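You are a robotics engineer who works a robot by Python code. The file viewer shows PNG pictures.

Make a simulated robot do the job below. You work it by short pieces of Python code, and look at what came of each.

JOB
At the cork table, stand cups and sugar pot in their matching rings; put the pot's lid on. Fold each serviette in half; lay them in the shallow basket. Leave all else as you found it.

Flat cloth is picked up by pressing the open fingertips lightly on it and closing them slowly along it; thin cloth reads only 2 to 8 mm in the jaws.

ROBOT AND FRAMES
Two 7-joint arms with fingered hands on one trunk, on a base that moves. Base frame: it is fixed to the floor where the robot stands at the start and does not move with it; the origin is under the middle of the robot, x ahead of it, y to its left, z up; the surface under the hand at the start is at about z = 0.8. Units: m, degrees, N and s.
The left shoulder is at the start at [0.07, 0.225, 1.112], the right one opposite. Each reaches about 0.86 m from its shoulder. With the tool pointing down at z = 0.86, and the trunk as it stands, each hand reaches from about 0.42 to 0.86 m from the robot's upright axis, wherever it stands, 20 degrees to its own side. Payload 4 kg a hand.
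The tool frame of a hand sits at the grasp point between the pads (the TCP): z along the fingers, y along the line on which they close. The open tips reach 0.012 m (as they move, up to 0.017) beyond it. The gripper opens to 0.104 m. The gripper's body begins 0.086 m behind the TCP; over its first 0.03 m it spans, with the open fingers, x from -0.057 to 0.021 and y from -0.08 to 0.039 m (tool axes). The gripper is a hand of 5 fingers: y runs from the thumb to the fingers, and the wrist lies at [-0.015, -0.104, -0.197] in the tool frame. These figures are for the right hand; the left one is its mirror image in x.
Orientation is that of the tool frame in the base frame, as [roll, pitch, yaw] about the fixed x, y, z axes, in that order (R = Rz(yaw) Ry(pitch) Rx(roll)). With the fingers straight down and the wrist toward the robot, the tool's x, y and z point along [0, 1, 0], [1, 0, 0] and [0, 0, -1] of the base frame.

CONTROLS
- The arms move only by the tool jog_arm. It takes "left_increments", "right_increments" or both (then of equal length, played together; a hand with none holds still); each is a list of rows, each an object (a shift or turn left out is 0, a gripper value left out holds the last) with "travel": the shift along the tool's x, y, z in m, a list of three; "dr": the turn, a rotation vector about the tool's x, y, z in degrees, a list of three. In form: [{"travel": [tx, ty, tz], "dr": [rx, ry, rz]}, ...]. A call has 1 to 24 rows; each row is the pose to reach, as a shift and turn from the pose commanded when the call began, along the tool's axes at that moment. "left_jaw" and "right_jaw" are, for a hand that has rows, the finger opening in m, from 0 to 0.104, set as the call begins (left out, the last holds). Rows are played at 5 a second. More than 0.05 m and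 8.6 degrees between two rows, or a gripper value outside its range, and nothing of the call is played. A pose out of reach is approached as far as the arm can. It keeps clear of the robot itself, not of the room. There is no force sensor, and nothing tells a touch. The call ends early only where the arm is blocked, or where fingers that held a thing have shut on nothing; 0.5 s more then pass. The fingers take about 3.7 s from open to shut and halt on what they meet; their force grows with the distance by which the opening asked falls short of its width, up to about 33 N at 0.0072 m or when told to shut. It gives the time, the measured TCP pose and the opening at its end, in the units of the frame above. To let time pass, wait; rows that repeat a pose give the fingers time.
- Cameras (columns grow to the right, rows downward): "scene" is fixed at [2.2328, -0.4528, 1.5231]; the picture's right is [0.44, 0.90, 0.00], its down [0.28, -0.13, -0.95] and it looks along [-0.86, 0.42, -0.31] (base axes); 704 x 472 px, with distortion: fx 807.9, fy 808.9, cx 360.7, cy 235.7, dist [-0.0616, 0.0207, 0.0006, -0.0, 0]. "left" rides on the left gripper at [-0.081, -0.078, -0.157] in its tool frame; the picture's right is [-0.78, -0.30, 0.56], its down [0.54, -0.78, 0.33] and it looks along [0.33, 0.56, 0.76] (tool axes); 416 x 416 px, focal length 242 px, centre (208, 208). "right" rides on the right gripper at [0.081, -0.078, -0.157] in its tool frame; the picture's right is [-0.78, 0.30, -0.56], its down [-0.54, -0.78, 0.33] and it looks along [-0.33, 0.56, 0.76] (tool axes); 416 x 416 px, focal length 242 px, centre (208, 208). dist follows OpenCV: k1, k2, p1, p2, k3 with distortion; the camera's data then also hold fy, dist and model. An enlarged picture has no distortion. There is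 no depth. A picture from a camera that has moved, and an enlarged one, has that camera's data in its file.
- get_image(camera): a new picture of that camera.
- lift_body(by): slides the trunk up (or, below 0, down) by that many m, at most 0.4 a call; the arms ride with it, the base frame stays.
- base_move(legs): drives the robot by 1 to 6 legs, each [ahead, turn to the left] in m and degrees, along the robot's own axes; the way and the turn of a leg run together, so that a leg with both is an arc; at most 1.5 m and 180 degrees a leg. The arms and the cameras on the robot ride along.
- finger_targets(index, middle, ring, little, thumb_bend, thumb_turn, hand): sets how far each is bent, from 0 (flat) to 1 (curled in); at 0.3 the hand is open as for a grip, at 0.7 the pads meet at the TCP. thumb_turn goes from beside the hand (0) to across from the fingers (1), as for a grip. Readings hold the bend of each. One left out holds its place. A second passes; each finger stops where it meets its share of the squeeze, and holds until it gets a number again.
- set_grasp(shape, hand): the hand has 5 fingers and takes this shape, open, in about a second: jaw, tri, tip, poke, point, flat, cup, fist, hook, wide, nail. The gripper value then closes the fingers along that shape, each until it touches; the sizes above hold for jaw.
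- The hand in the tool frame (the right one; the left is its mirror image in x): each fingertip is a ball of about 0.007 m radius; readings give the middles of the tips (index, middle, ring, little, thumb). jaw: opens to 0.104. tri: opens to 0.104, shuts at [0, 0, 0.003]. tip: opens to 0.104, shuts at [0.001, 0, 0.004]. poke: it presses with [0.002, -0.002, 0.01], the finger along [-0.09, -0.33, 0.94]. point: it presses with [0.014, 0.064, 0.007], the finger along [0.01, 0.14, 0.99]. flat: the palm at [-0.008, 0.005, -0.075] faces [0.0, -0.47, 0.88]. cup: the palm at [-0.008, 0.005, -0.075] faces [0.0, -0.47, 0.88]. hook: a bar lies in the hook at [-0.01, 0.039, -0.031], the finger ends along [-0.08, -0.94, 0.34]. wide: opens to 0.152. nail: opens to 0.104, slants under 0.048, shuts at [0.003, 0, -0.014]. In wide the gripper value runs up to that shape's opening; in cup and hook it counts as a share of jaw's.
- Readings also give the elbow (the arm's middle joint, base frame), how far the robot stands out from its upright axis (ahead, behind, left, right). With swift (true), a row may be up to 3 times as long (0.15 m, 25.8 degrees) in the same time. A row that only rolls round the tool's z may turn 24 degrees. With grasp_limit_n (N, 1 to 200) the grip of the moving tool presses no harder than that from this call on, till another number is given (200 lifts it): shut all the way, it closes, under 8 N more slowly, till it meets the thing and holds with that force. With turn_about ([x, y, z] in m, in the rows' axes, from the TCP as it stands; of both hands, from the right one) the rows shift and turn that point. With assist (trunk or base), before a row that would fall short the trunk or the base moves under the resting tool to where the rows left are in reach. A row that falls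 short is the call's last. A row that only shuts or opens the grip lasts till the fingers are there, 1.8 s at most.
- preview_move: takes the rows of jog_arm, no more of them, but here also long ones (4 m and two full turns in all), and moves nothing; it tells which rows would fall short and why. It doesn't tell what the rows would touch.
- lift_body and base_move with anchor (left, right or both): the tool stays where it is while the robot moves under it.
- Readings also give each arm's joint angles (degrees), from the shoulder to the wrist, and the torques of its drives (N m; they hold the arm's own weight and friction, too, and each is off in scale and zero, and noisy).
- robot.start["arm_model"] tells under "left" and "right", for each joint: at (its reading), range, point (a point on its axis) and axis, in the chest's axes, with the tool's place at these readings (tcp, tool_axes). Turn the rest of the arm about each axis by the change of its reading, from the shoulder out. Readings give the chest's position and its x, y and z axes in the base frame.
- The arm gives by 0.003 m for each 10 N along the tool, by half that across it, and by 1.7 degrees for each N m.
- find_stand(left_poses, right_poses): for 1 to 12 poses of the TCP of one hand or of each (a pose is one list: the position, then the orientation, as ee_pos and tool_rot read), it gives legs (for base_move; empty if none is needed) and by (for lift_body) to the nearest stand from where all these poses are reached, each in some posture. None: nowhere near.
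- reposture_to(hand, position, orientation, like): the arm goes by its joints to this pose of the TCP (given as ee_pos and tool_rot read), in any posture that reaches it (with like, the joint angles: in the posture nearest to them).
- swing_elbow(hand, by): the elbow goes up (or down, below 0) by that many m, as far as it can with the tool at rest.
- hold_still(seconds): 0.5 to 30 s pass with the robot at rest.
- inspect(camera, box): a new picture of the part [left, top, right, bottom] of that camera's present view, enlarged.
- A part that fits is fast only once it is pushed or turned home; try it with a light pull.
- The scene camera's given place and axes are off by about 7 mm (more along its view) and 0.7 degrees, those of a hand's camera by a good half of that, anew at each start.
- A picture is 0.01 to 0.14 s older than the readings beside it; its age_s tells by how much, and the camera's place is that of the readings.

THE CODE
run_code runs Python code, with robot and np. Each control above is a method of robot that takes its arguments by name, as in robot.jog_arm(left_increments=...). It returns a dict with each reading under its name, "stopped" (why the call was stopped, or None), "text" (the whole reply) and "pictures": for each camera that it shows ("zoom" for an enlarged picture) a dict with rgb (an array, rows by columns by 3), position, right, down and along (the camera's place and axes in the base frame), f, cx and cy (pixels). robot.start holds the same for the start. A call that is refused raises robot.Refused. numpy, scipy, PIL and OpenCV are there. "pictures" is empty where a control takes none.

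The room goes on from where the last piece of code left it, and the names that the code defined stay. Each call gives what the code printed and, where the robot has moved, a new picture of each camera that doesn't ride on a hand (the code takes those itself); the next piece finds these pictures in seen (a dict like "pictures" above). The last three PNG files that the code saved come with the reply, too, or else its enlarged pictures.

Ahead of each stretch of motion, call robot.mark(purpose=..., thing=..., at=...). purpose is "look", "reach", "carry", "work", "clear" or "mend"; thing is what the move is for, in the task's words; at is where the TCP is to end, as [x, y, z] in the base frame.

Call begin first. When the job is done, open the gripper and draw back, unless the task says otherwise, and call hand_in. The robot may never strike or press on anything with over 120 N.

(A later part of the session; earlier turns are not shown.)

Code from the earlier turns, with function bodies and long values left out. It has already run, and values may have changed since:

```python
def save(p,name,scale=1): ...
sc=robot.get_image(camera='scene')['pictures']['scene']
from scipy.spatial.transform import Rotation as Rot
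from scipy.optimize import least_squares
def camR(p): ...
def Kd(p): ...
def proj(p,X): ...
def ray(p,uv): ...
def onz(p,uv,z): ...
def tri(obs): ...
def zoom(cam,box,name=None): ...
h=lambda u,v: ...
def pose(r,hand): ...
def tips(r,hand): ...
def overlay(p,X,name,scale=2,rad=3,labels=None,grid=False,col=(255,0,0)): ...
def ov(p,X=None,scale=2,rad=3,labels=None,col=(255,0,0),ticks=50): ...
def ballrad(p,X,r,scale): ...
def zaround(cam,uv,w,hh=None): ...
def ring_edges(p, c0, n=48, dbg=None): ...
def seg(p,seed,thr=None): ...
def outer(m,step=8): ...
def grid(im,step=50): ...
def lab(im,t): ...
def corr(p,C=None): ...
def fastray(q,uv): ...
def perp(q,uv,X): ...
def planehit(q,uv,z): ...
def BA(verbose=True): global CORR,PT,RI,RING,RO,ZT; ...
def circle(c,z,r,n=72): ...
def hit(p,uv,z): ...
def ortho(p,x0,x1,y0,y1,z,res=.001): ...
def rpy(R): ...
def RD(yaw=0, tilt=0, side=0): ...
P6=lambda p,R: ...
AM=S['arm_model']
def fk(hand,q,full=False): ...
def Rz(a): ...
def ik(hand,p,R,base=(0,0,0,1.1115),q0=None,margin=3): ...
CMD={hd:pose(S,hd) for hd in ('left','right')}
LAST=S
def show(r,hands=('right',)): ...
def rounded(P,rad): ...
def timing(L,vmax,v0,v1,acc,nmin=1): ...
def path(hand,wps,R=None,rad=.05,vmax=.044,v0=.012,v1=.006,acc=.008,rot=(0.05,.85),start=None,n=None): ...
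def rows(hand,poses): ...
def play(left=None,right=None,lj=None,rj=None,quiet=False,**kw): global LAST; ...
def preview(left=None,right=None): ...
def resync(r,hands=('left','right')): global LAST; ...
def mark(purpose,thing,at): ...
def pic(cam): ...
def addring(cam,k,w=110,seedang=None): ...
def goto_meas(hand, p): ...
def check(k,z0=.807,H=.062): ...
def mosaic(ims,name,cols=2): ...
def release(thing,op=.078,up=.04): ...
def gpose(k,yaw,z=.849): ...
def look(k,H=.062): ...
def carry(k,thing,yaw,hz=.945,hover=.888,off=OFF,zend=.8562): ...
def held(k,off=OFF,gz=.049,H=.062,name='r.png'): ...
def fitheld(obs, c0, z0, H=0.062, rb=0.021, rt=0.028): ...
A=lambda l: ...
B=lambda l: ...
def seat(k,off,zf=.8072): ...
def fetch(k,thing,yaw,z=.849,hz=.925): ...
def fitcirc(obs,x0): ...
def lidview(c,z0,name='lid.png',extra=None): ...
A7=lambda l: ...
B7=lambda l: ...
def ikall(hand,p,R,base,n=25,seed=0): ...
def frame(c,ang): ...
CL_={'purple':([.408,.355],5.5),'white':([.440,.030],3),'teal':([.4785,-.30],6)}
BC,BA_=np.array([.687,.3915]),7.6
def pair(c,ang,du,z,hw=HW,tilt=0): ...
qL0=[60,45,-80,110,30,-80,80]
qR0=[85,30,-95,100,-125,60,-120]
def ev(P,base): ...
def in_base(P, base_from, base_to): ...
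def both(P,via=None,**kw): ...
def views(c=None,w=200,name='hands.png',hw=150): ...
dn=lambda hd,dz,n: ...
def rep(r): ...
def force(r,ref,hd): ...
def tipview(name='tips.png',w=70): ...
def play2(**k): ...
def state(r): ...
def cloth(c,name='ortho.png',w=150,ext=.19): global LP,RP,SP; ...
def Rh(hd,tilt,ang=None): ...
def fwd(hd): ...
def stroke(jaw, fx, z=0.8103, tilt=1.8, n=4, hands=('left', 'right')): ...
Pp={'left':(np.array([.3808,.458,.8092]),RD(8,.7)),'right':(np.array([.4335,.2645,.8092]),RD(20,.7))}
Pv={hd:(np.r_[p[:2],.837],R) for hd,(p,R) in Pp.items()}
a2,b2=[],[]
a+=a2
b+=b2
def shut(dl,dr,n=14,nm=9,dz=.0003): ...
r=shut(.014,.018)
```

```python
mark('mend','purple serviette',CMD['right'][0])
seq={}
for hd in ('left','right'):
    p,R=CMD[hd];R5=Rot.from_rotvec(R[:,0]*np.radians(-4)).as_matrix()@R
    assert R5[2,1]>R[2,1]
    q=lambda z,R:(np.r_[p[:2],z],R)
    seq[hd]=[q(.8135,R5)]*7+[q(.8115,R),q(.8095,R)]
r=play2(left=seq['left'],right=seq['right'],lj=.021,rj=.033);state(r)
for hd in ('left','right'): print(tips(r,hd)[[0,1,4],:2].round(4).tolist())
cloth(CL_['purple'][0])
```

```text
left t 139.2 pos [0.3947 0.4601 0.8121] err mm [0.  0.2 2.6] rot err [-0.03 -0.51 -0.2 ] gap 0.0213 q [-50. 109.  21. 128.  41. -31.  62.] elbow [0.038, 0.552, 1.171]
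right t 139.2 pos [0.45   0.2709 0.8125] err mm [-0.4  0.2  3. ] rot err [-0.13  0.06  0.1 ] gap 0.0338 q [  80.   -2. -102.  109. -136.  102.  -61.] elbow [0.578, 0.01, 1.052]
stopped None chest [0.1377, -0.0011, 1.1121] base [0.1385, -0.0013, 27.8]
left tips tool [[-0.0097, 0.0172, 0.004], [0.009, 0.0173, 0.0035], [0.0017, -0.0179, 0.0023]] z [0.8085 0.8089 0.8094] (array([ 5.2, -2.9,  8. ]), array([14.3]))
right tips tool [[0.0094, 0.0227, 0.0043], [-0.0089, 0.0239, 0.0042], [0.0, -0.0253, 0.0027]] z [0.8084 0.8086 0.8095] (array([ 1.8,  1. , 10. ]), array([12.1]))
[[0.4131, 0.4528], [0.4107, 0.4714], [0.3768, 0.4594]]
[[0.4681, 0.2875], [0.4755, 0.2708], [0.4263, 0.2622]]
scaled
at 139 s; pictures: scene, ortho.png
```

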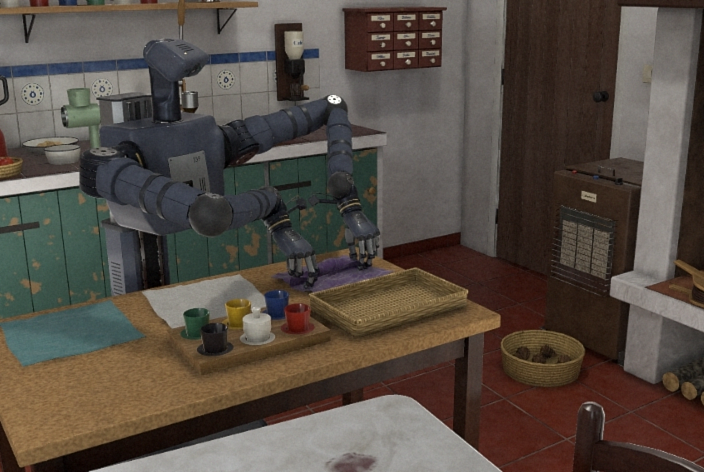

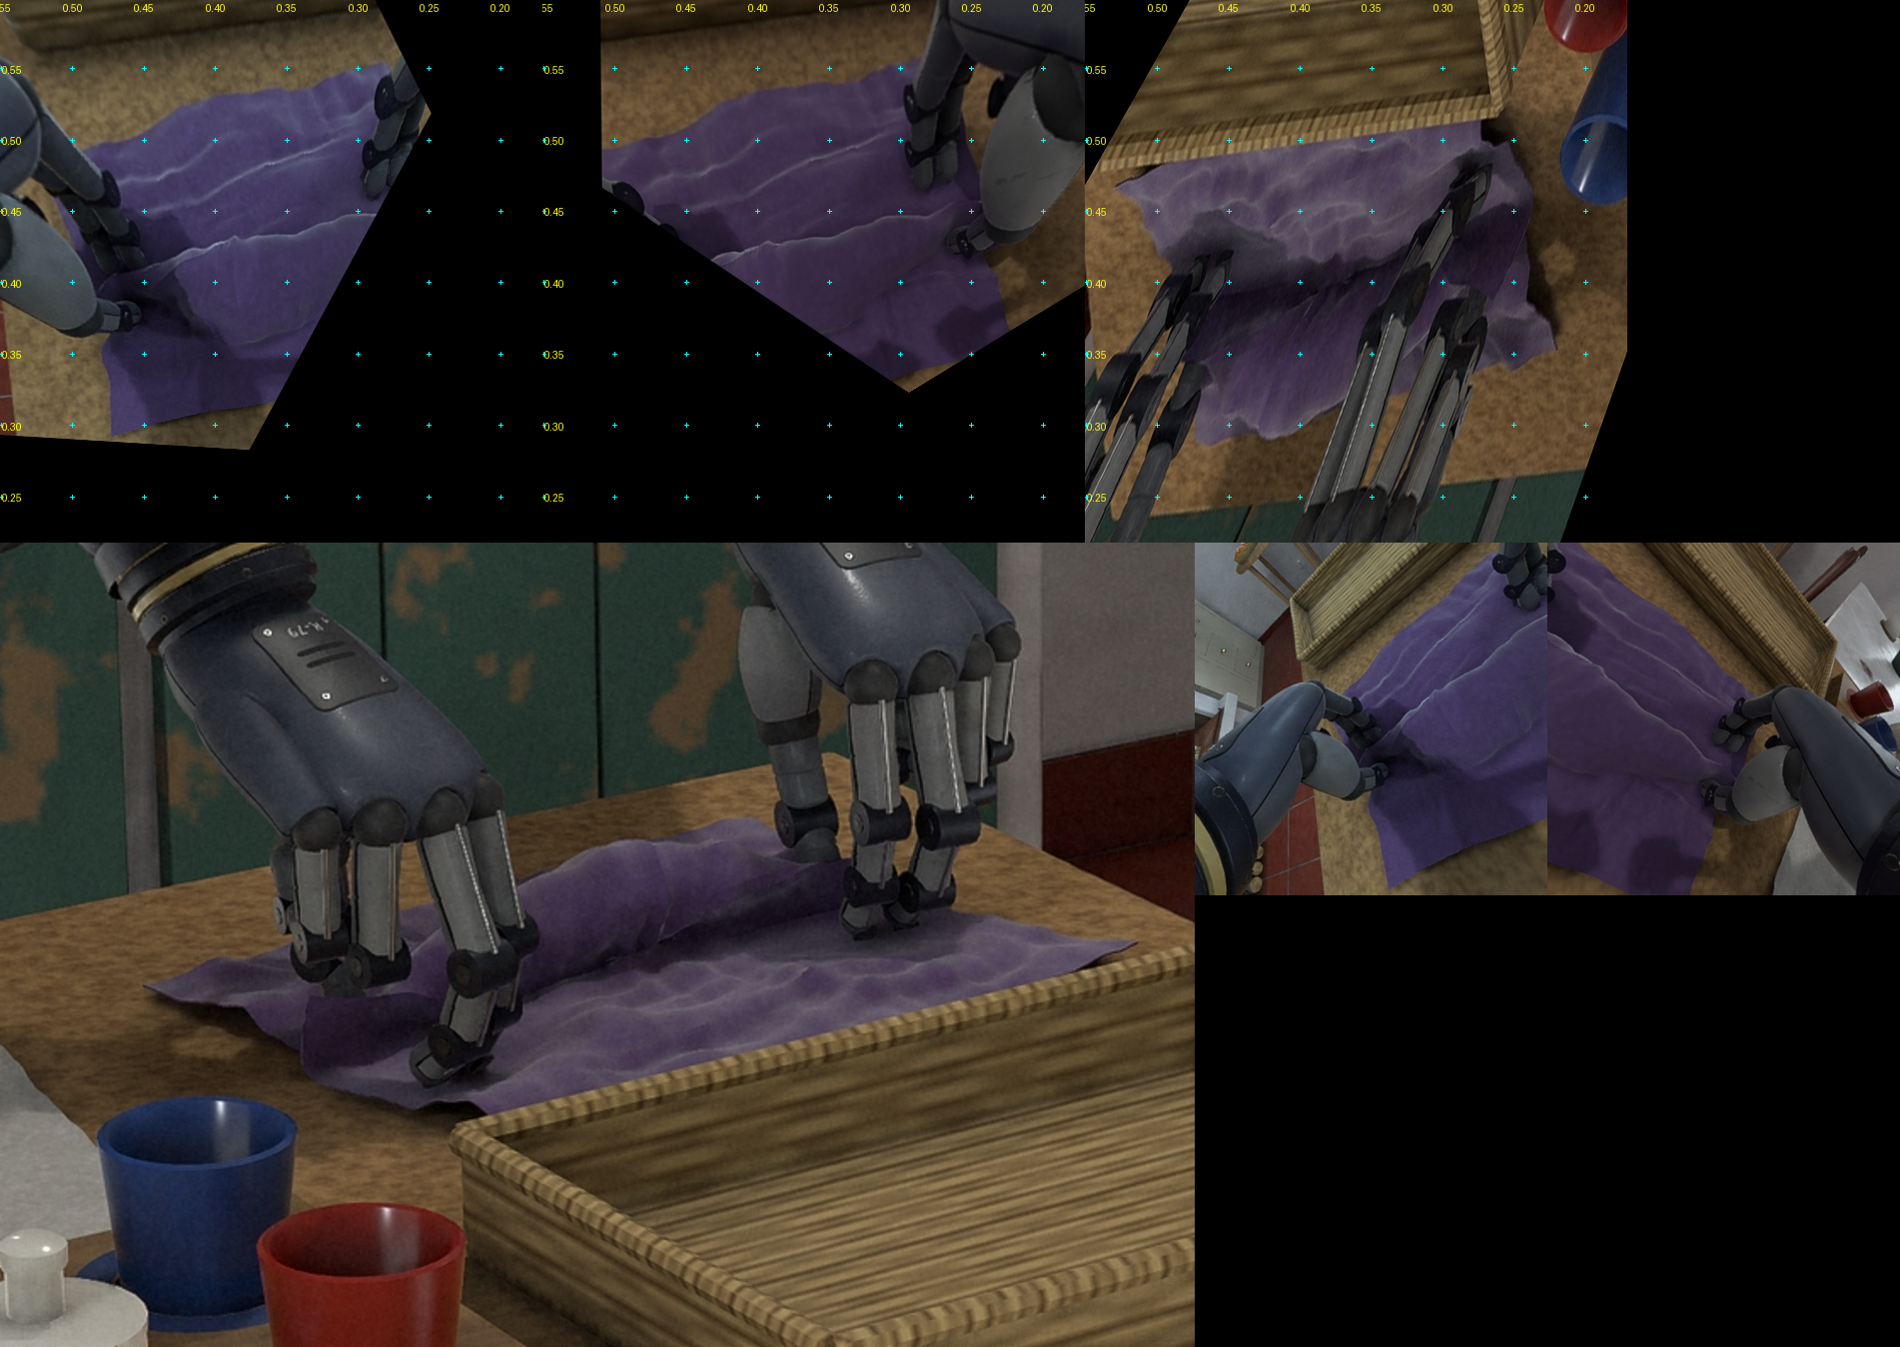

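```python
mark('work','purple serviette',CMD['right'][0])
seq={}
for hd,d,nm in (('left',.024,5),('right',.032,7)):
    p,R=CMD[hd];f=Rz(15)@[1,0,0]
    seq[hd]=[(p+f*d*min(1,(i+1)/nm)+[0,0,.0005],R) for i in range(10)]
r=play2(left=seq['left'],right=seq['right'],lj=0.0,rj=0.0,grasp_limit_n=200);state(r)
for hd in ('left','right'): print(tips(r,hd)[[0,1,4],:2].round(4).tolist())
cloth(CL_['purple'][0],'o1.png')
```

```text
left t 141.7 pos [0.4153 0.4648 0.8119] err mm [-2.5 -1.4  1.9] rot err [-0.04 -0.41 -0.3 ] gap 0.0 q [-53. 114.  24. 124.  42. -29.  64.] elbow [0.066, 0.553, 1.182]
right t 141.7 pos [0.4781 0.2778 0.8109] err mm [-3.2 -1.1  0.9] rot err [-0.19 -0.07  0.2 ] gap 0.0 q [  81.    1. -102.  106. -136.   98.  -65.] elbow [0.586, -0.001, 1.058]
stopped None chest [0.1366, -0.0016, 1.1119] base [0.1385, -0.0012, 27.8]
left tips tool [[-0.0068, -0.0006, 0.0018], [0.0089, -0.0017, 0.0025], [-0.0002, -0.01, 0.003]] z [0.8101 0.8094 0.8087] (array([-2.6, -2.7,  7. ]), array([6.8]))
right tips tool [[0.0082, -0.0035, 0.0019], [-0.0096, -0.0053, 0.0002], [0.0006, -0.017, 0.0013]] z [0.8089 0.8107 0.8094] (array([-3.7,  0.8,  4.3]), array([1.]))
[[0.4157, 0.458], [0.4125, 0.4734], [0.4055, 0.4633]]
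[[0.472, 0.2843], [0.4764, 0.267], [0.462, 0.2725]]
scaled
at 142 s; pictures: scene, o1.png
```

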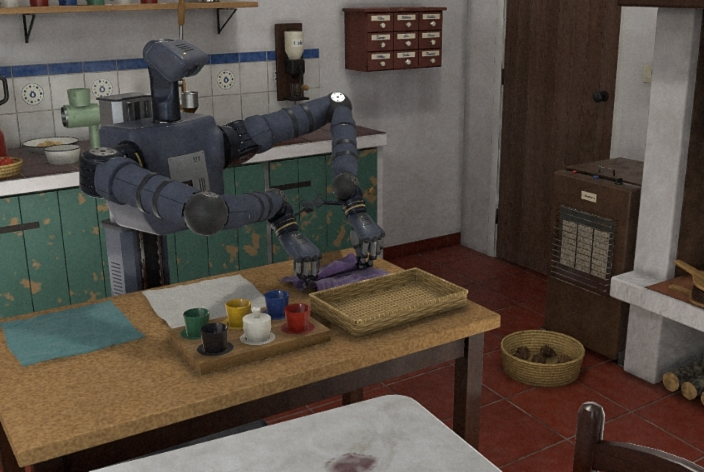

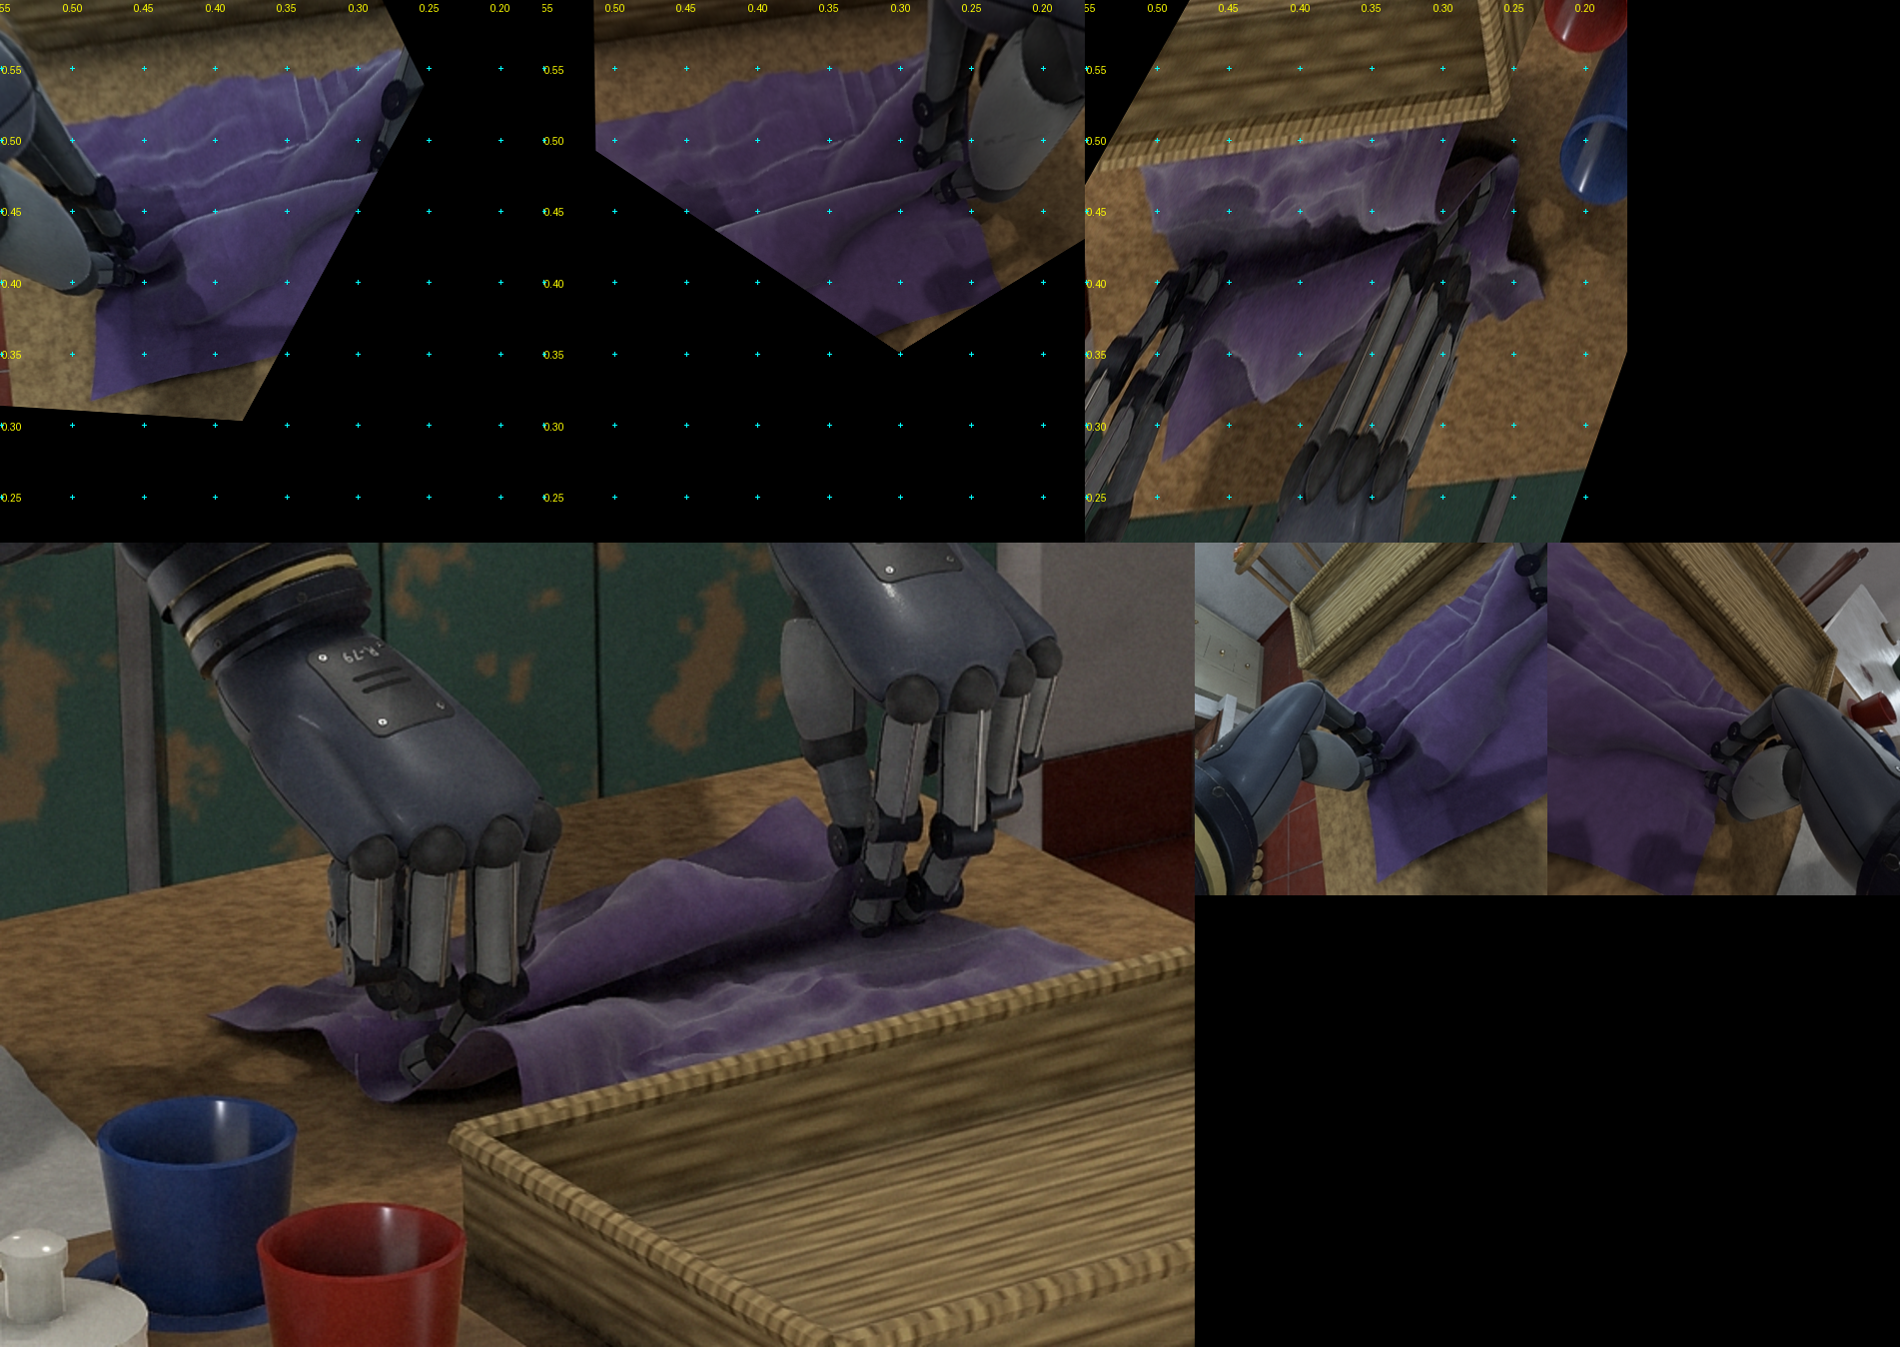

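```python
mark('work','purple serviette',CMD['right'][0]+[0,0,.12])
Pm={hd:pose(LAST,hd) for hd in CMD}
v=Pm['left'][0]-Pm['right'][0];print('spacing',np.linalg.norm(v[:2]),np.degrees(np.arctan2(-v[0],v[1])))
Pu={hd:(np.r_[Pm[hd][0][:2],.93],CMD[hd][1]) for hd in CMD}
a,b=both(Pu,v0=.004,v1=.005,acc=.002,vmax=.016)
print(len(a),preview(a,b)[:60])
r=play2(left=a,right=b);state(r)
def hang(name='hang.png',w=170):
    c=(CMD['left'][0]+CMD['right'][0])/2
    global LP,RP,SP
    LP=pic('left');RP=pic('right');SP=zaround('scene',proj(corr(sc),c-[0,0,.04])[0],w)
    mosaic([ov(LP,scale=1.7),ov(RP,scale=1.7),ov(SP,scale=2)],name)
hang()
```

```text
spacing 0.1972633772396691 18.56353804485423
12 every row is in reach
left fingertips at the last pose, as n
left t 144.6 pos [0.4126 0.466  0.9272] err mm [-2.7  1.2 -2.8] rot err [-0.06 -0.31  0.  ] gap 0.0 q [-21. 118.  10. 129.  76. -31.  43.] elbow [0.0281, 0.522, 1.254]
right t 144.6 pos [0.4759 0.2777 0.9278] err mm [-2.2 -0.1 -2.2] rot err [-0.38 -0.14  0.2 ] gap 0.0 q [  98.    1.  -94.  110. -118.  101.  -66.] elbow [0.588, -0.001, 1.154]
stopped None chest [0.138, 0.0, 1.1111] base [0.1385, -0.0012, 27.8]
left tips tool [[-0.0068, -0.0006, 0.0018], [0.0089, -0.0017, 0.0025], [-0.0002, -0.01, 0.003]] z [0.9254 0.9247 0.924 ] (array([-4.9,  0. ,  2.7]), array([-1.5]))
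right tips tool [[0.0082, -0.0035, 0.0019], [-0.0093, -0.0045, 0.0019], [0.0004, -0.0162, 0.0019]] z [0.9258 0.9259 0.9257] (array([-5.1,  0.8,  2.6]), array([-2.2]))
at 145 s; pictures: scene, hang.png
```

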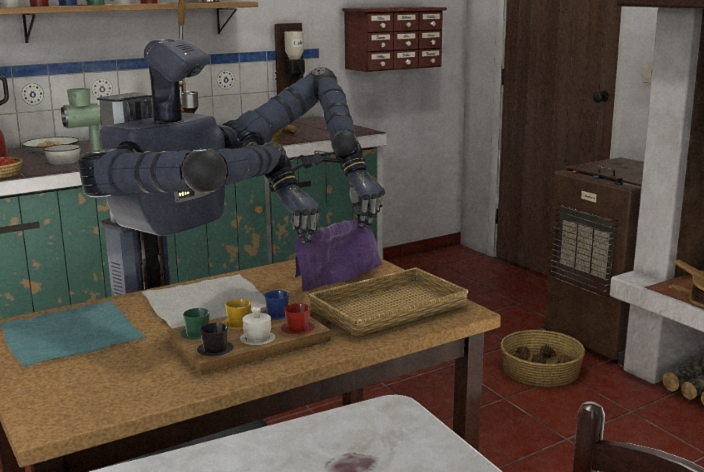

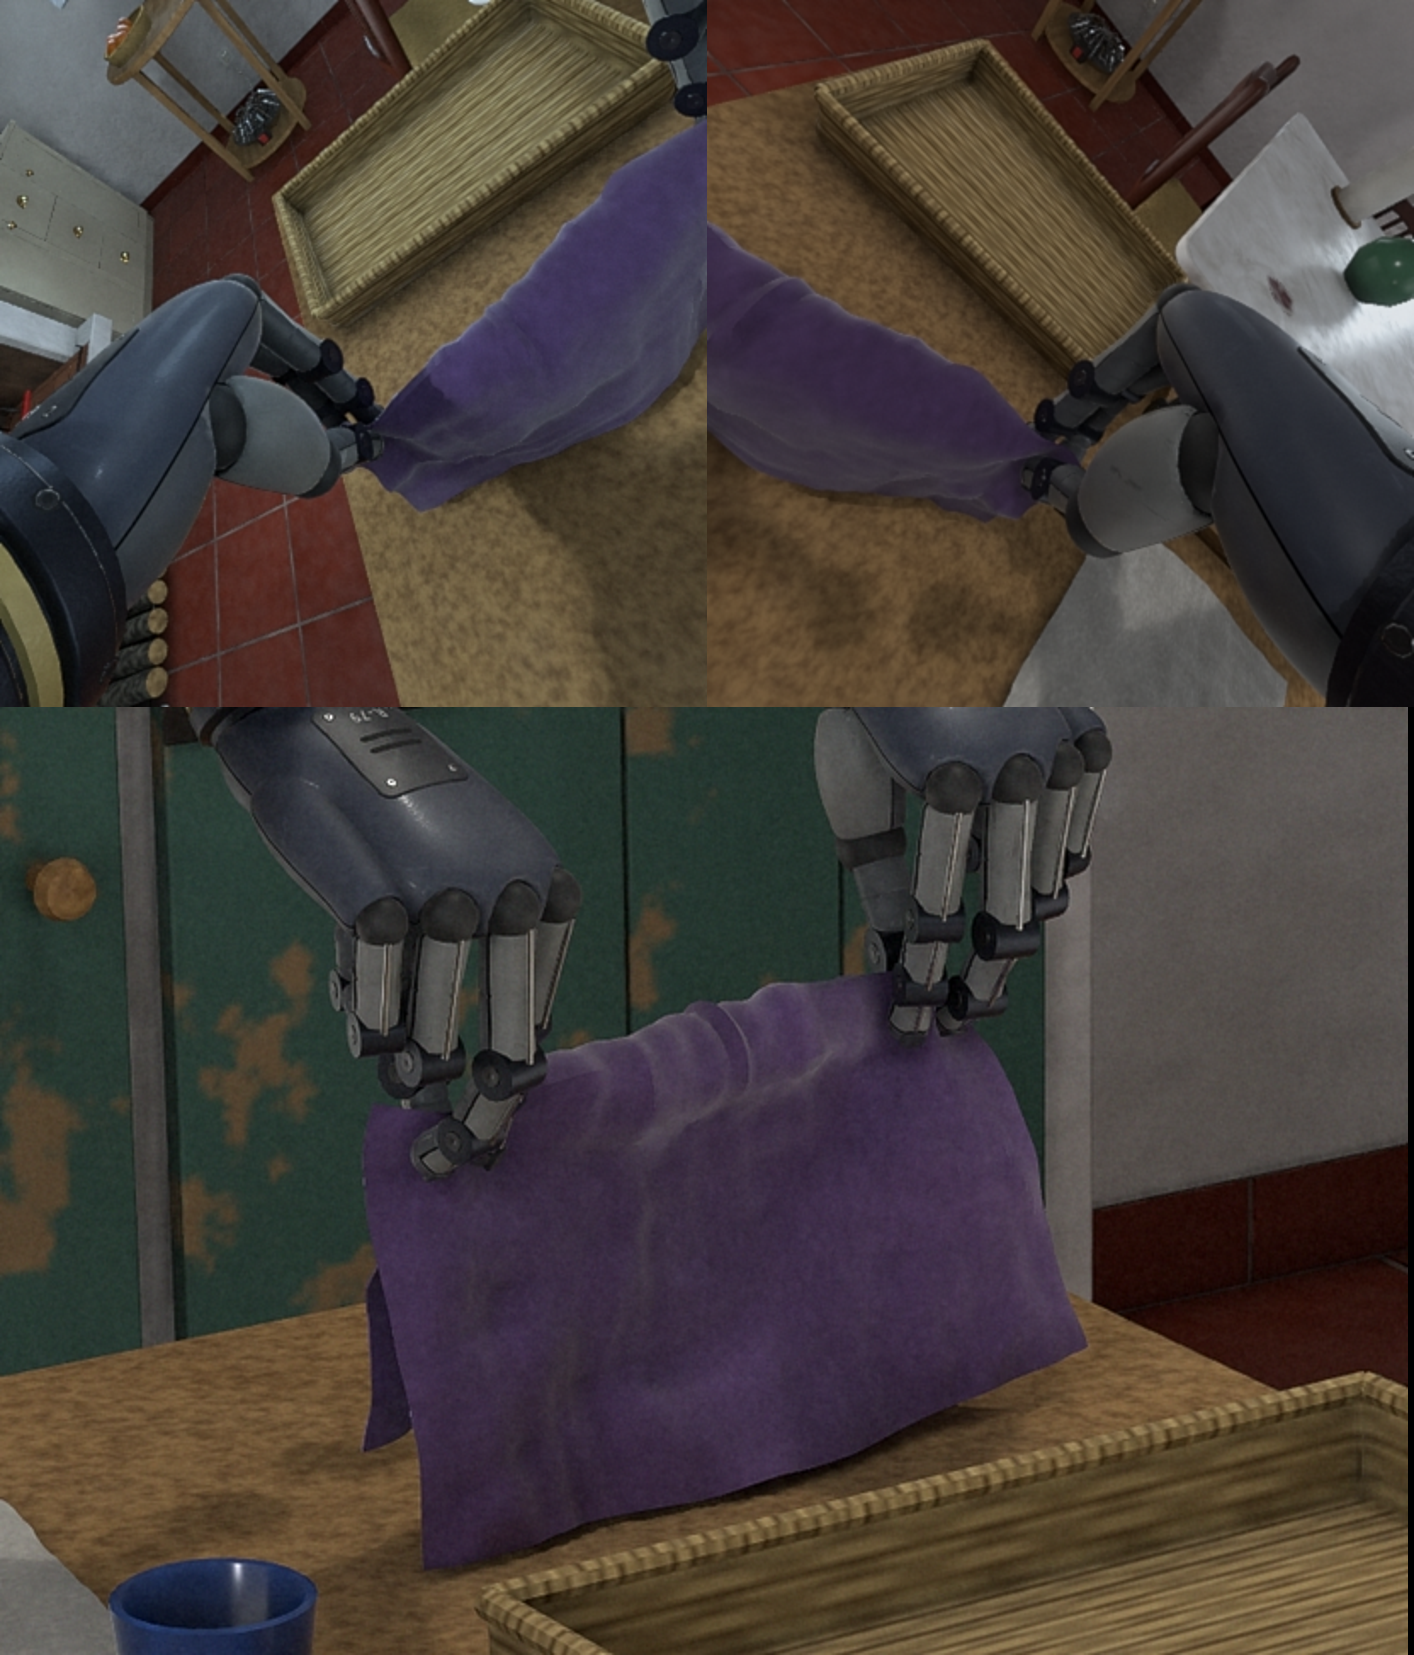

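```python
a=zaround('left',(240,280),110);b=zaround('right',(185,290),110)
s1=zaround('scene',proj(corr(sc),[.47,.25,.87])[0],110)
mosaic([ov(a,scale=2),ov(b,scale=2),ov(s1,scale=2)],'z1.png')
print(tri([(corr(SP),(364/2,(1450-707)/2)),(corr(RP),((985-707)/1.7,521/1.7))]))
def hitplane(p,uv,pt,n):
    q=corr(p);v=fastray(q,uv);t=((np.array(pt)-q['position'])@n)/(v@n);return q['position']+v*t[:,None]
nn=Rz(18.5)@[1,0,0];pr_=pose(LAST,'right')[0]-nn*.011
for d in (0,.01,.02,.03):
    print(d,hitplane(SP,np.array([(424,1568-707),(1087,1346-707),(372,1105-707),(770,1470-707)])/2,pr_+nn*d,nn).round(3).tolist())
```

```text
(array([0.4618, 0.2474, 0.8309]), array([0.0002, 0.0002]))
0 [[0.469, 0.262, 0.793], [0.376, 0.541, 0.791], [0.474, 0.248, 0.943], [0.423, 0.401, 0.786]]
0.01 [[0.482, 0.258, 0.798], [0.389, 0.534, 0.796], [0.486, 0.244, 0.947], [0.436, 0.395, 0.791]]
0.02 [[0.494, 0.253, 0.803], [0.402, 0.527, 0.801], [0.498, 0.239, 0.951], [0.448, 0.389, 0.796]]
0.03 [[0.506, 0.248, 0.808], [0.415, 0.52, 0.806], [0.511, 0.234, 0.955], [0.461, 0.383, 0.801]]
at 145 s; pictures: z1.png
```

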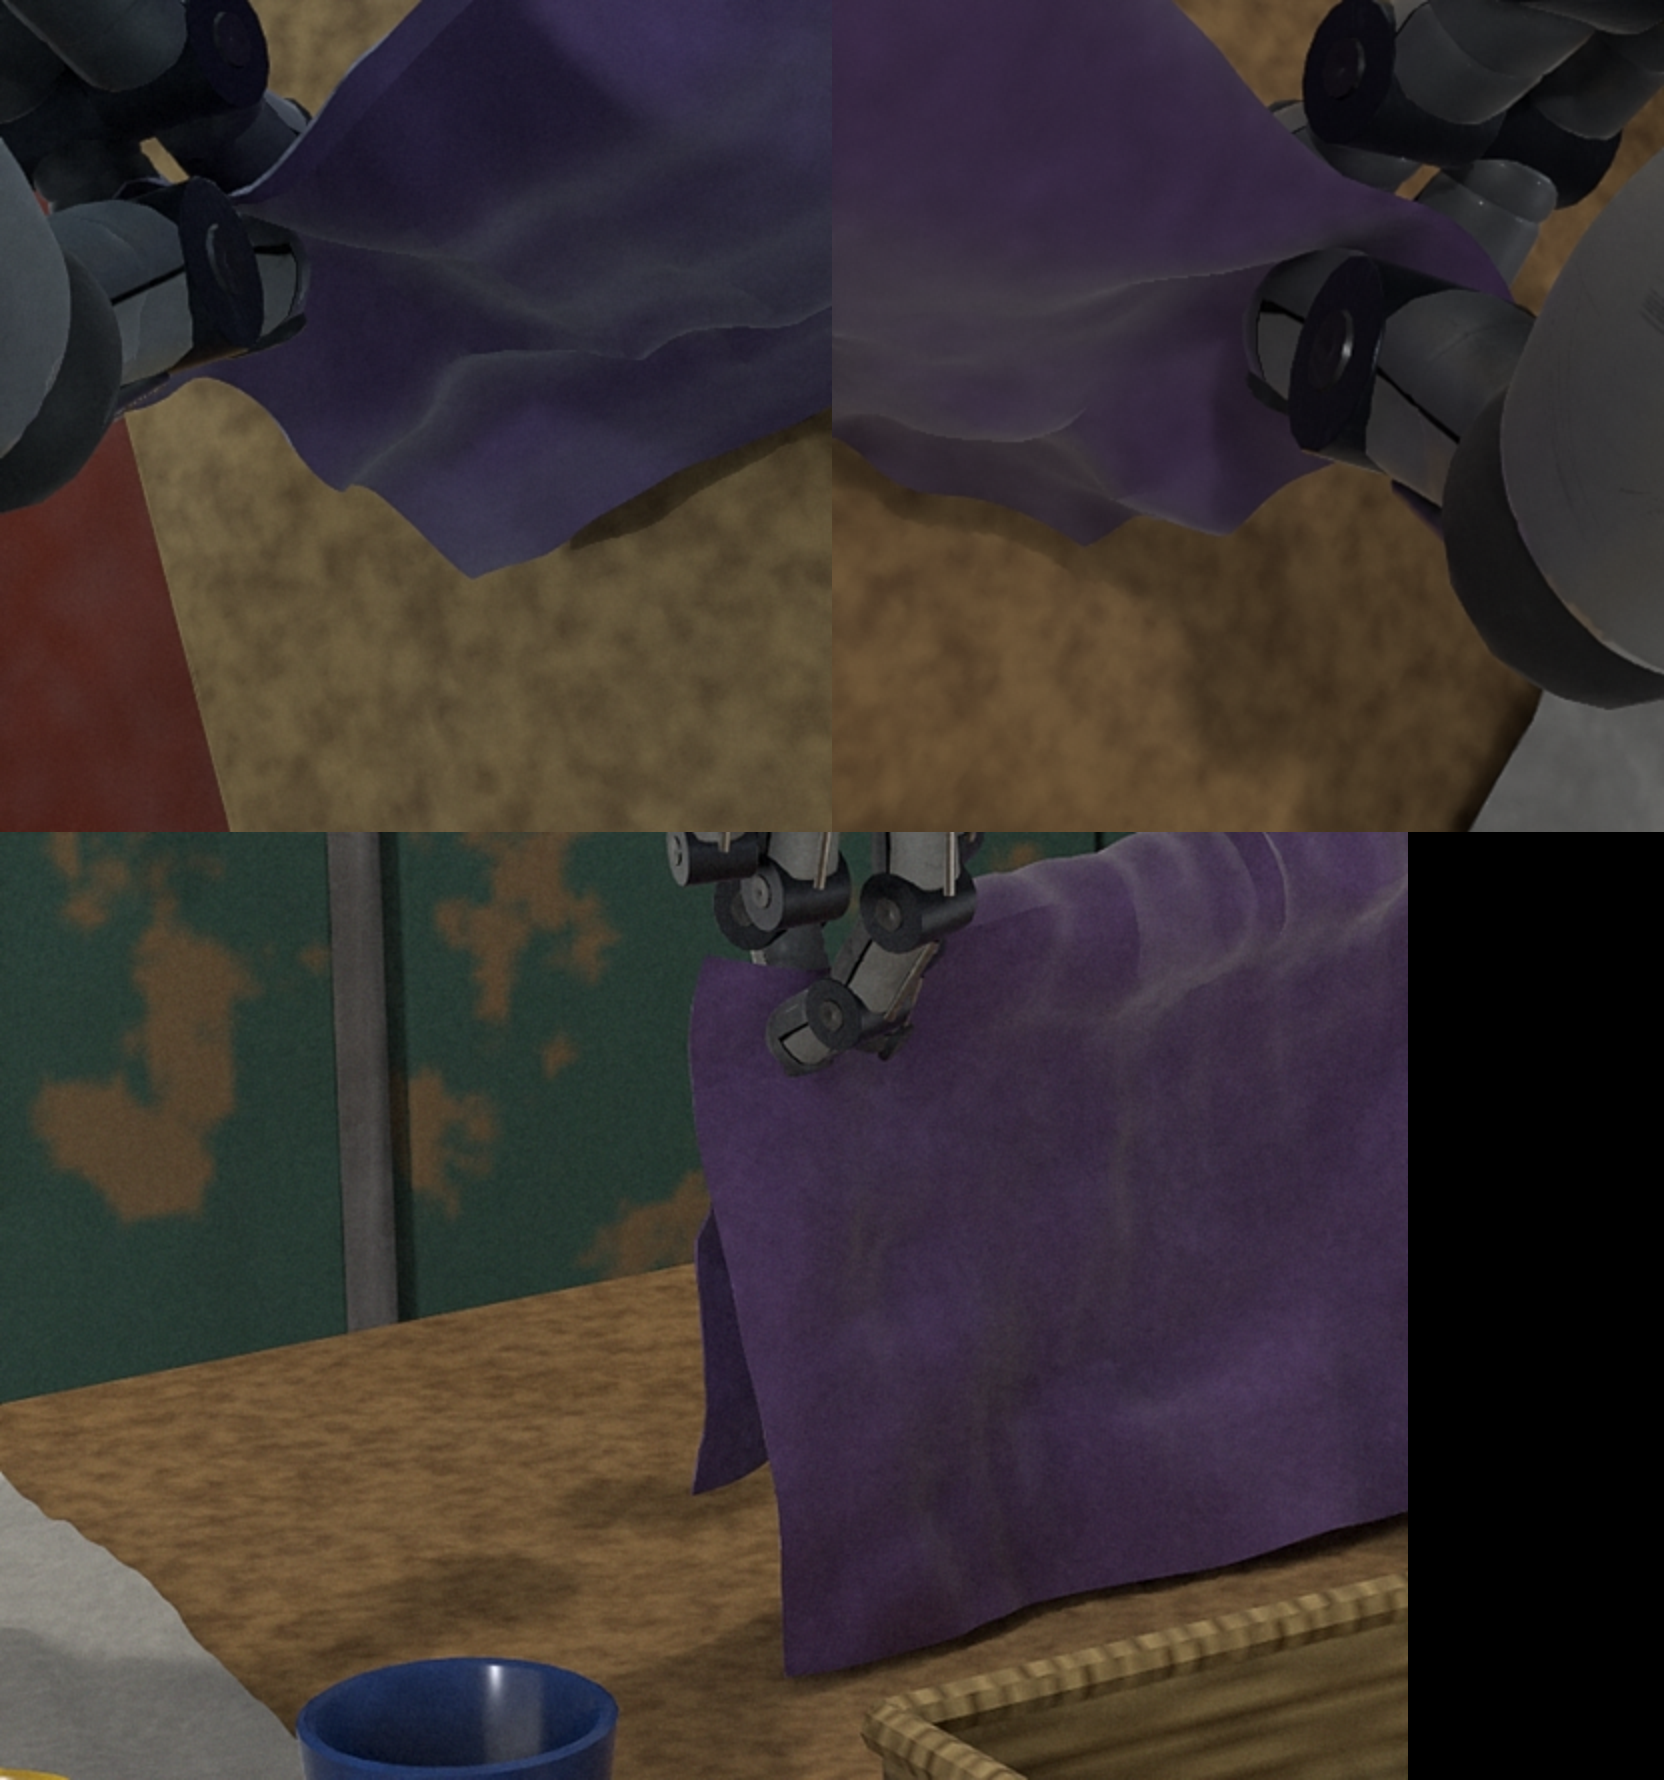

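```python
def pinchpt(r,hd):
    T=tips(r,hd);return (T[0]+T[1])/4+T[4]/2
def rigid():
    PL,PR=pinchpt(LAST,'left'),pinchpt(LAST,'right');M=(PL+PR)/2;v=PL-PR;ang=np.degrees(np.arctan2(-v[0],v[1]))
    rel={hd:(Rz(-ang)@(pose(LAST,hd)[0]-M),Rz(-ang)@CMD[hd][1]) for hd in CMD}
    return M,ang,rel
def pairposes(rel,seq):
    out={'left':[],'right':[]}
    for M,ang,tilt in seq:
        Q=Rz(ang)@Rot.from_euler('y',-tilt,degrees=True).as_matrix()
        for hd in out: out[hd].append((M+Q@rel[hd][0],Q@rel[hd][1]))
    return out['left'],out['right']
uB,vB=Rz(BA_)@[1,0,0],Rz(BA_)@[0,1,0]
Bp=lambda u,z,v=0:np.r_[BC,z]+uB*u+vB*v
def layseq(M,ang,zend=.842,uend=.036,tilt_end=-10,v=0,extra=[],zc=.93):
    D=rounded([M]+extra+[Bp(-.15,zc+.008,v),Bp(-.06,zc-.008,v),Bp(.005,zend+.04,v),Bp(uend,zend,v)],.04)
    s=np.r_[0,np.cumsum(np.linalg.norm(np.diff(D,axis=0),axis=1))];L=s[-1]
    ss=timing(L,.02,.006,.004,.002)
    srim=s[np.argmin(abs((D-Bp(0,0))@uB+.12))]
    sm=lambda x:(lambda u:u*u*(3-2*u))(np.clip(x,0,1))
    return [(np.array([np.interp(x,s,D[:,k]) for k in range(3)]),ang+(BA_-ang)*sm(x/srim),tilt_end*sm((x-srim)/(L-srim))) for x in ss]
M,ang,rel=rigid();print(M,ang,rel['left'][0],rel['right'][0])
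sq=layseq(M,ang);a,b=pairposes(rel,sq);print(len(sq))
for m,an,t in sq: print(round((m-Bp(0,0))@uB,3),round(m[2],3),round(an,1),round(t,1),end=' | ')
print(preview(a,b))
```

```text
[0.4368 0.3699 0.9252] 17.234465209928995 [0.0054 0.099  0.002 ] [ 0.0101 -0.0996  0.0026]
22
-0.244 0.926 17.2 -0.0 | -0.236 0.927 16.9 -0.0 | -0.225 0.928 16.2 -0.0 | -0.213 0.93 15.2 -0.0 | -0.198 0.932 13.7 -0.0 | -0.182 0.934 11.9 -0.0 | -0.164 0.935 10.0 -0.0 | -0.144 0.935 8.4 -0.0 | -0.125 0.933 7.6 -0.0 | -0.105 0.93 7.6 -0.2 | -0.086 0.926 7.6 -1.0 | -0.067 0.921 7.6 -2.1 | -0.049 0.913 7.6 -3.5 | -0.032 0.905 7.6 -5.1 | -0.016 0.895 7.6 -6.5 | -0.003 0.885 7.6 -7.7 | 0.007 0.875 7.6 -8.6 | 0.016 0.866 7.6 -9.3 | 0.023 0.858 7.6 -9.7 | 0.029 0.851 7.6 -9.9 | 0.033 0.846 7.6 -10.0 | 0.036 0.842 7.6 -10.0 | left hand would fall short: row 14, 15, 16, 17, 18, 19, 20, 21, 22 (row 14: joint 1, 2 at its end (1 is at the shoulder); short by 0.009 m and 1.0 degrees; another posture of the arm reaches the last pose; with assist the robot looks for a place from which the rows are in reach)
left fingertips at the last pose, as now bent (base frame): [[0.712, 0.488, 0.84], [0.711, 0.505, 0.84], [0.719, 0.522, 0.906], [0.719, 0.535, 0.911], [0.703, 0.496, 0.84]]
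right fingertips at the last pose, as now bent (base frame): [[0.74, 0.306, 0.84], [0.741, 0.289, 0.84], [0.756, 0.276, 0.907], [0.757, 0.264, 0.911], [0.729, 0.297, 0.842]]
at 145 s; pictures: scene
```

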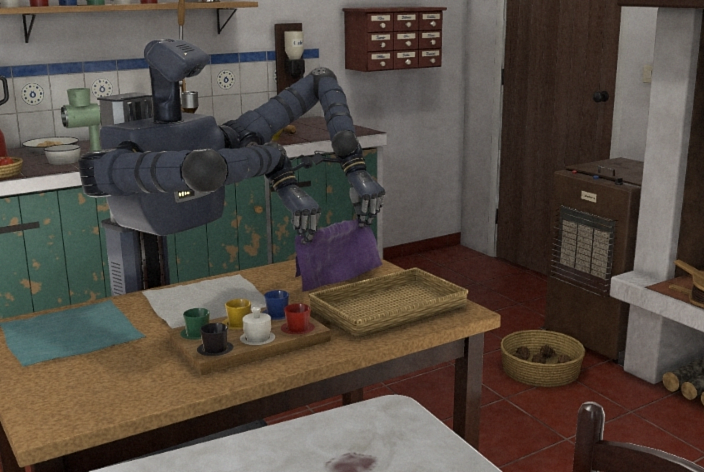

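```python
def jac(hd,q):
    P,R,ax,pt=fk(hd,q,True)
    return np.r_[np.array([np.cross(ax[i],P-pt[i]) for i in range(7)]).T,ax.T],P,R,pt
def selfmotion(hd,q,sgn,n=400,step=2):
    q=np.array(q,float);J,P0,R0_,pt=jac(hd,q);rg=np.array(AM[hd]['range']);out=[];prev=None
    for i in range(n):
        J,P,R,pt=jac(hd,q);nv=np.linalg.svd(J)[2][-1]
        if prev is None:
            dz=fk(hd,q+nv,True)[3][3][2]-pt[3][2];nv=nv*np.sign(dz)*sgn
        elif nv@prev<0: nv=-nv
        prev=nv;q=q+nv*step
        for _ in range(2):
            J,P,R,pt=jac(hd,q);e=np.r_[P0-P,Rot.from_matrix(R0_@R.T).as_rotvec()];q=q+np.degrees(np.linalg.pinv(J)@e)
        if (q<rg[:,0]).any() or (q>rg[:,1]).any(): break
        out.append((q.copy(),pt[3]))
    return out
o=selfmotion('left',LAST['left_joint angles'],-1)
for q,e in o[::10]+o[-1:]: print(q.round(),e.round(3))
```

```text
[-22. 117.  12. 129.  76. -33.  43.] [0.145 0.516 0.138]
[-29. 108.  24. 129.  75. -42.  39.] [0.14  0.535 0.089]
[-40. 103.  38. 129.  74. -48.  36.] [0.138 0.543 0.057]
[-53. 101.  52. 129.  74. -52.  35.] [0.138 0.546 0.036]
[-65.  99.  65. 129.  73. -55.  34.] [0.138 0.547 0.023]
at 145 s; pictures: none, as the robot has not moved
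```

```python
def basenow(r):
    c=np.array(r['chest position']);ax=np.array(r['chest axes'][0]);return np.array([c[0],c[1],np.degrees(np.arctan2(ax[1],ax[0])),c[2]])
def singular(r):
    B=basenow(r);p,R=pose(r,'left');q0=np.array(r['left_joint angles'])
    Pm,Rm=fk('left',q0);Bm=Rz(B[2]);bias=Bm.T@(p-[B[0],B[1],B[3]])-Pm
    def f(x):
        q=np.r_[-10,90,x[:5]];Bm=Rz(B[2]+x[5]);P,Rq=fk('left',q)
        return np.r_[(P+bias-Bm.T@(p-[B[0],B[1],B[3]]))*1000,Rot.from_matrix(Rq@(Bm.T@R).T).as_rotvec()*200]
    s=least_squares(f,np.r_[10,129,70,-60,30,-7]);return s.x,abs(s.fun).max(),bias
print(singular(LAST))
J,P,R,pt=jac('left',[-10,90,10,129,70,-60,30]);_,_,ax,_=fk('left',[-10,90,10,129,70,-60,30],True);print(ax[0],ax[2],pt[3])
dl=singular(LAST)[0][5];B=basenow(LAST)
for hd in ('right',): print(ik(hd,*pose(LAST,hd),(B[0],B[1],B[2]+dl,B[3]),LAST[hd+'_joint angles']))
for hd,l,q0 in (('left',a,qL0),('right',b,qR0)):
    for i in (0,8,14,21): print(hd,i,*ik(hd,*l[i],(B[0],B[1],B[2]+dl,B[3]),q0))
```

```text
(array([ 12.5084, 131.5929,  72.8758, -58.3276,  31.7027,  -4.8005]), np.float64(5.551115123125783e-14), array([ 0.0001,  0.0003, -0.0002]))
[ 0.     -1.     -0.0002] [ 0.     -1.     -0.0002] [0.0899 0.5548 0.0002]
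(array([ 111.2025,   -5.9203, -103.5664,  105.8764, -108.1954,   85.4365,  -63.2482]), np.float64(0.008634438886485107), array([ 0.551 , -0.0112,  1.2248]))
left 0 [ 47.7103  87.7274 -44.1782 130.4846  72.5242 -60.4968  31.4174] 0.00105214717749167 [0.0128 0.5487 1.1037]
left 8 [ 75.545   63.25   -68.0718 104.6543  75.7093 -63.9113  16.6312] 0.00012447902895069583 [0.1512 0.561  1.0773]
left 14 [ 78.2713  41.0925 -71.0708  72.2573  76.6672 -66.5529   4.7749] 0.00014931554411089842 [0.2716 0.5213 1.0646]
left 21 [ 75.5731  25.9654 -66.1376  46.5893  73.9008 -65.9441  -7.8374] 0.0002003976364124586 [0.3377 0.4683 1.0432]
right 0 [ 109.9306   -4.7948 -102.8686  105.6821 -109.3737   86.1098  -64.1135] 0.011601780229982699 [ 0.5565 -0.0158  1.2185]
right 8 [ 106.7547    1.1839 -103.9344   93.9115 -110.6633   85.5998  -72.5259] 0.0025886217562473826 [ 0.5778 -0.0441  1.2018]
right 14 [  97.4755    2.1698 -103.2315   69.9951 -109.9156   75.816   -94.6041] 0.0006882849878691456 [ 0.5898 -0.0451  1.1496]
right 21 [  88.5583   -2.219  -100.2781   50.0135 -110.8038   70.2593 -108.6115] 0.0009662023332808577 [ 0.5803 -0.0214  1.0993]
at 145 s; pictures: none, as the robot has not moved
```

```python
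mark('carry','purple serviette',b[-1][0])
r=robot.base_move(legs=[[0,-4.8]],anchor='both');resync(r);show(r,('left','right'))
sg=singular(r);print(sg)
o=selfmotion('left',r['left_joint angles'],-1)
for q,e in o[::10]+o[-1:]: print(q.round(),e.round(3))
```

```text
left t 146.8 pos [0.4116 0.4668 0.9273] err mm [0. 0. 0.] rot err [0. 0. 0.] gap 0.0 q [ -3. 112.  -6. 132.  76. -36.  40.] elbow [0.018, 0.527, 1.232]
right t 146.8 pos [0.4757 0.2793 0.9274] err mm [0. 0. 0.] rot err [0. 0. 0.] gap 0.0 q [  98.   -4.  -94.  106. -119.   99.  -69.] elbow [0.573, -0.011, 1.155]
stopped None chest [0.1382, 0.0002, 1.113] base [0.14, -0.0013, 23.1]
(array([ 12.1497, 131.5509,  72.7962, -57.8467,  31.5034,   0.0295]), np.float64(1.1102230246251565e-12), array([-0.    ,  0.0007, -0.0006]))
[ -3. 111.  -6. 132.  76. -37.  39.] [0.096 0.535 0.113]
[  1.  98.  -3. 132.  74. -50.  34.] [0.089 0.552 0.043]
[ 12.  91. -10. 132.  73. -57.  32.] [0.089 0.555 0.004]
[ 27.  90. -25. 132.  73. -57.  31.] [0.089 0.555 0.002]
[ 41.  90. -39. 132.  73. -58.  31.] [0.089 0.555 0.002]
[ 55.  90. -53. 132.  73. -58.  31.] [0.089 0.555 0.001]
[ 69.  90. -67. 132.  73. -58.  31.] [0.089 0.555 0.001]
[ 83.  90. -81. 132.  73. -58.  31.] [0.089 0.555 0.001]
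[ 97.  90. -95. 132.  73. -58.  31.] [0.089 0.555 0.001]
[ 111.   90. -109.  132.   73.  -58.   31.] [0.089 0.555 0.001]
[ 126.   90. -123.  132.   73.  -58.   31.] [0.089 0.555 0.001]
[ 140.   90. -138.  132.   73.  -58.   31.] [0.089 0.555 0.   ]
[ 148.   90. -146.  132.   73.  -58.   31.] [ 0.089  0.555 -0.   ]
at 147 s; pictures: scene
```

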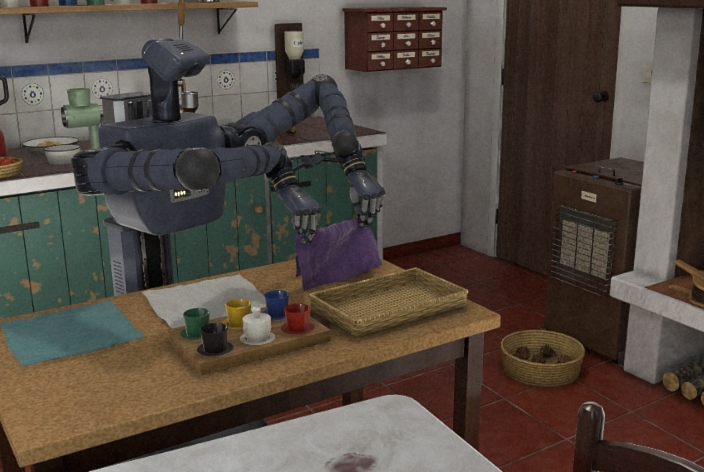

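```python
r=robot.swing_elbow(hand='left',by=-.2);print(r['text'].splitlines()[-1]);resync(r);show(r,('left','right'))
M,ang,rel=rigid();print(M,ang,rel['left'][0],rel['right'][0])
sq=layseq(M,ang);a,b=pairposes(rel,sq);print(len(sq));print(preview(a,b))
```

```text
chest axes: [[0.9193, 0.3936, -0.0002], [-0.3936, 0.9193, -0.0003], [0.0, 0.0004, 1.0]]
left t 148.0 pos [0.4118 0.4664 0.927 ] err mm [0. 0. 0.] rot err [0. 0. 0.] gap 0.0 q [  3.  91.  -2. 132.  73. -57.  32.] elbow [0.002, 0.545, 1.117]
right t 148.0 pos [0.4757 0.2793 0.9275] err mm [0. 0. 0.] rot err [0. 0. 0.] gap 0.0 q [  98.   -4.  -94.  106. -118.   99.  -69.] elbow [0.573, -0.012, 1.155]
stopped None chest [0.1381, 0.0002, 1.1123] base [0.14, -0.0014, 23.1]
[0.4363 0.3706 0.9243] 17.539499570341697 [0.0055 0.0987 0.0027] [ 0.0101 -0.0989  0.0032]
22
every row is in reach
left fingertips at the last pose, as now bent (base frame): [[0.714, 0.487, 0.842], [0.713, 0.504, 0.843], [0.721, 0.522, 0.909], [0.721, 0.534, 0.914], [0.705, 0.495, 0.842]]
right fingertips at the last pose, as now bent (base frame): [[0.741, 0.307, 0.842], [0.743, 0.29, 0.843], [0.757, 0.276, 0.909], [0.758, 0.264, 0.914], [0.73, 0.298, 0.844]]
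at 148 s; pictures: scene
```

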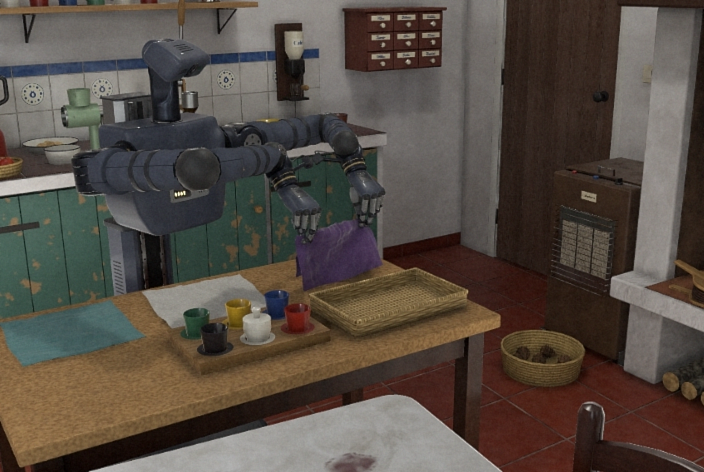

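```python
mark('carry','purple serviette',b[-1][0])
r=play2(left=a[:15],right=b[:15]);state(r)
def bview(name='hang.png'):
    global LP,RP,SP
    LP=pic('left');RP=pic('right');SP=zaround('scene',proj(corr(sc),Bp(0,.85))[0],180)
    mosaic([ov(LP,scale=1.7),ov(RP,scale=1.7),ov(SP,scale=2)],name)
bview()
```

```text
left t 151.7 pos [0.6629 0.4881 0.898 ] err mm [-0.5  0.1  1.3] rot err [ 0.09 -0.03 -0.05] gap 0.0 q [ 64.  34. -44.  72.  60. -79.  -1.] elbow [0.285, 0.496, 1.004]
right t 151.7 pos [0.6938 0.2932 0.8969] err mm [-0.2  0.5  0.2] rot err [ 0.2   0.02 -0.01] gap 0.0 q [  93.    3.  -96.   70. -116.   81.  -97.] elbow [0.593, -0.045, 1.127]
stopped None chest [0.1378, 0.0001, 1.1121] base [0.14, -0.0014, 23.1]
left tips tool [[-0.0079, -0.0012, 0.0032], [0.0092, -0.0017, 0.0026], [0.0003, -0.0102, 0.0034]] z [0.8951 0.8954 0.8956] (array([  2.3,   2.5, -10.1]), array([-10.]))
right tips tool [[0.0082, -0.0035, 0.0019], [-0.0091, -0.0035, 0.0023], [-0.0001, -0.0144, 0.0032]] z [0.8953 0.895  0.8952] (array([-0.2,  1.2, -7.2]), array([-7.2]))
at 152 s; pictures: scene, hang.png
```

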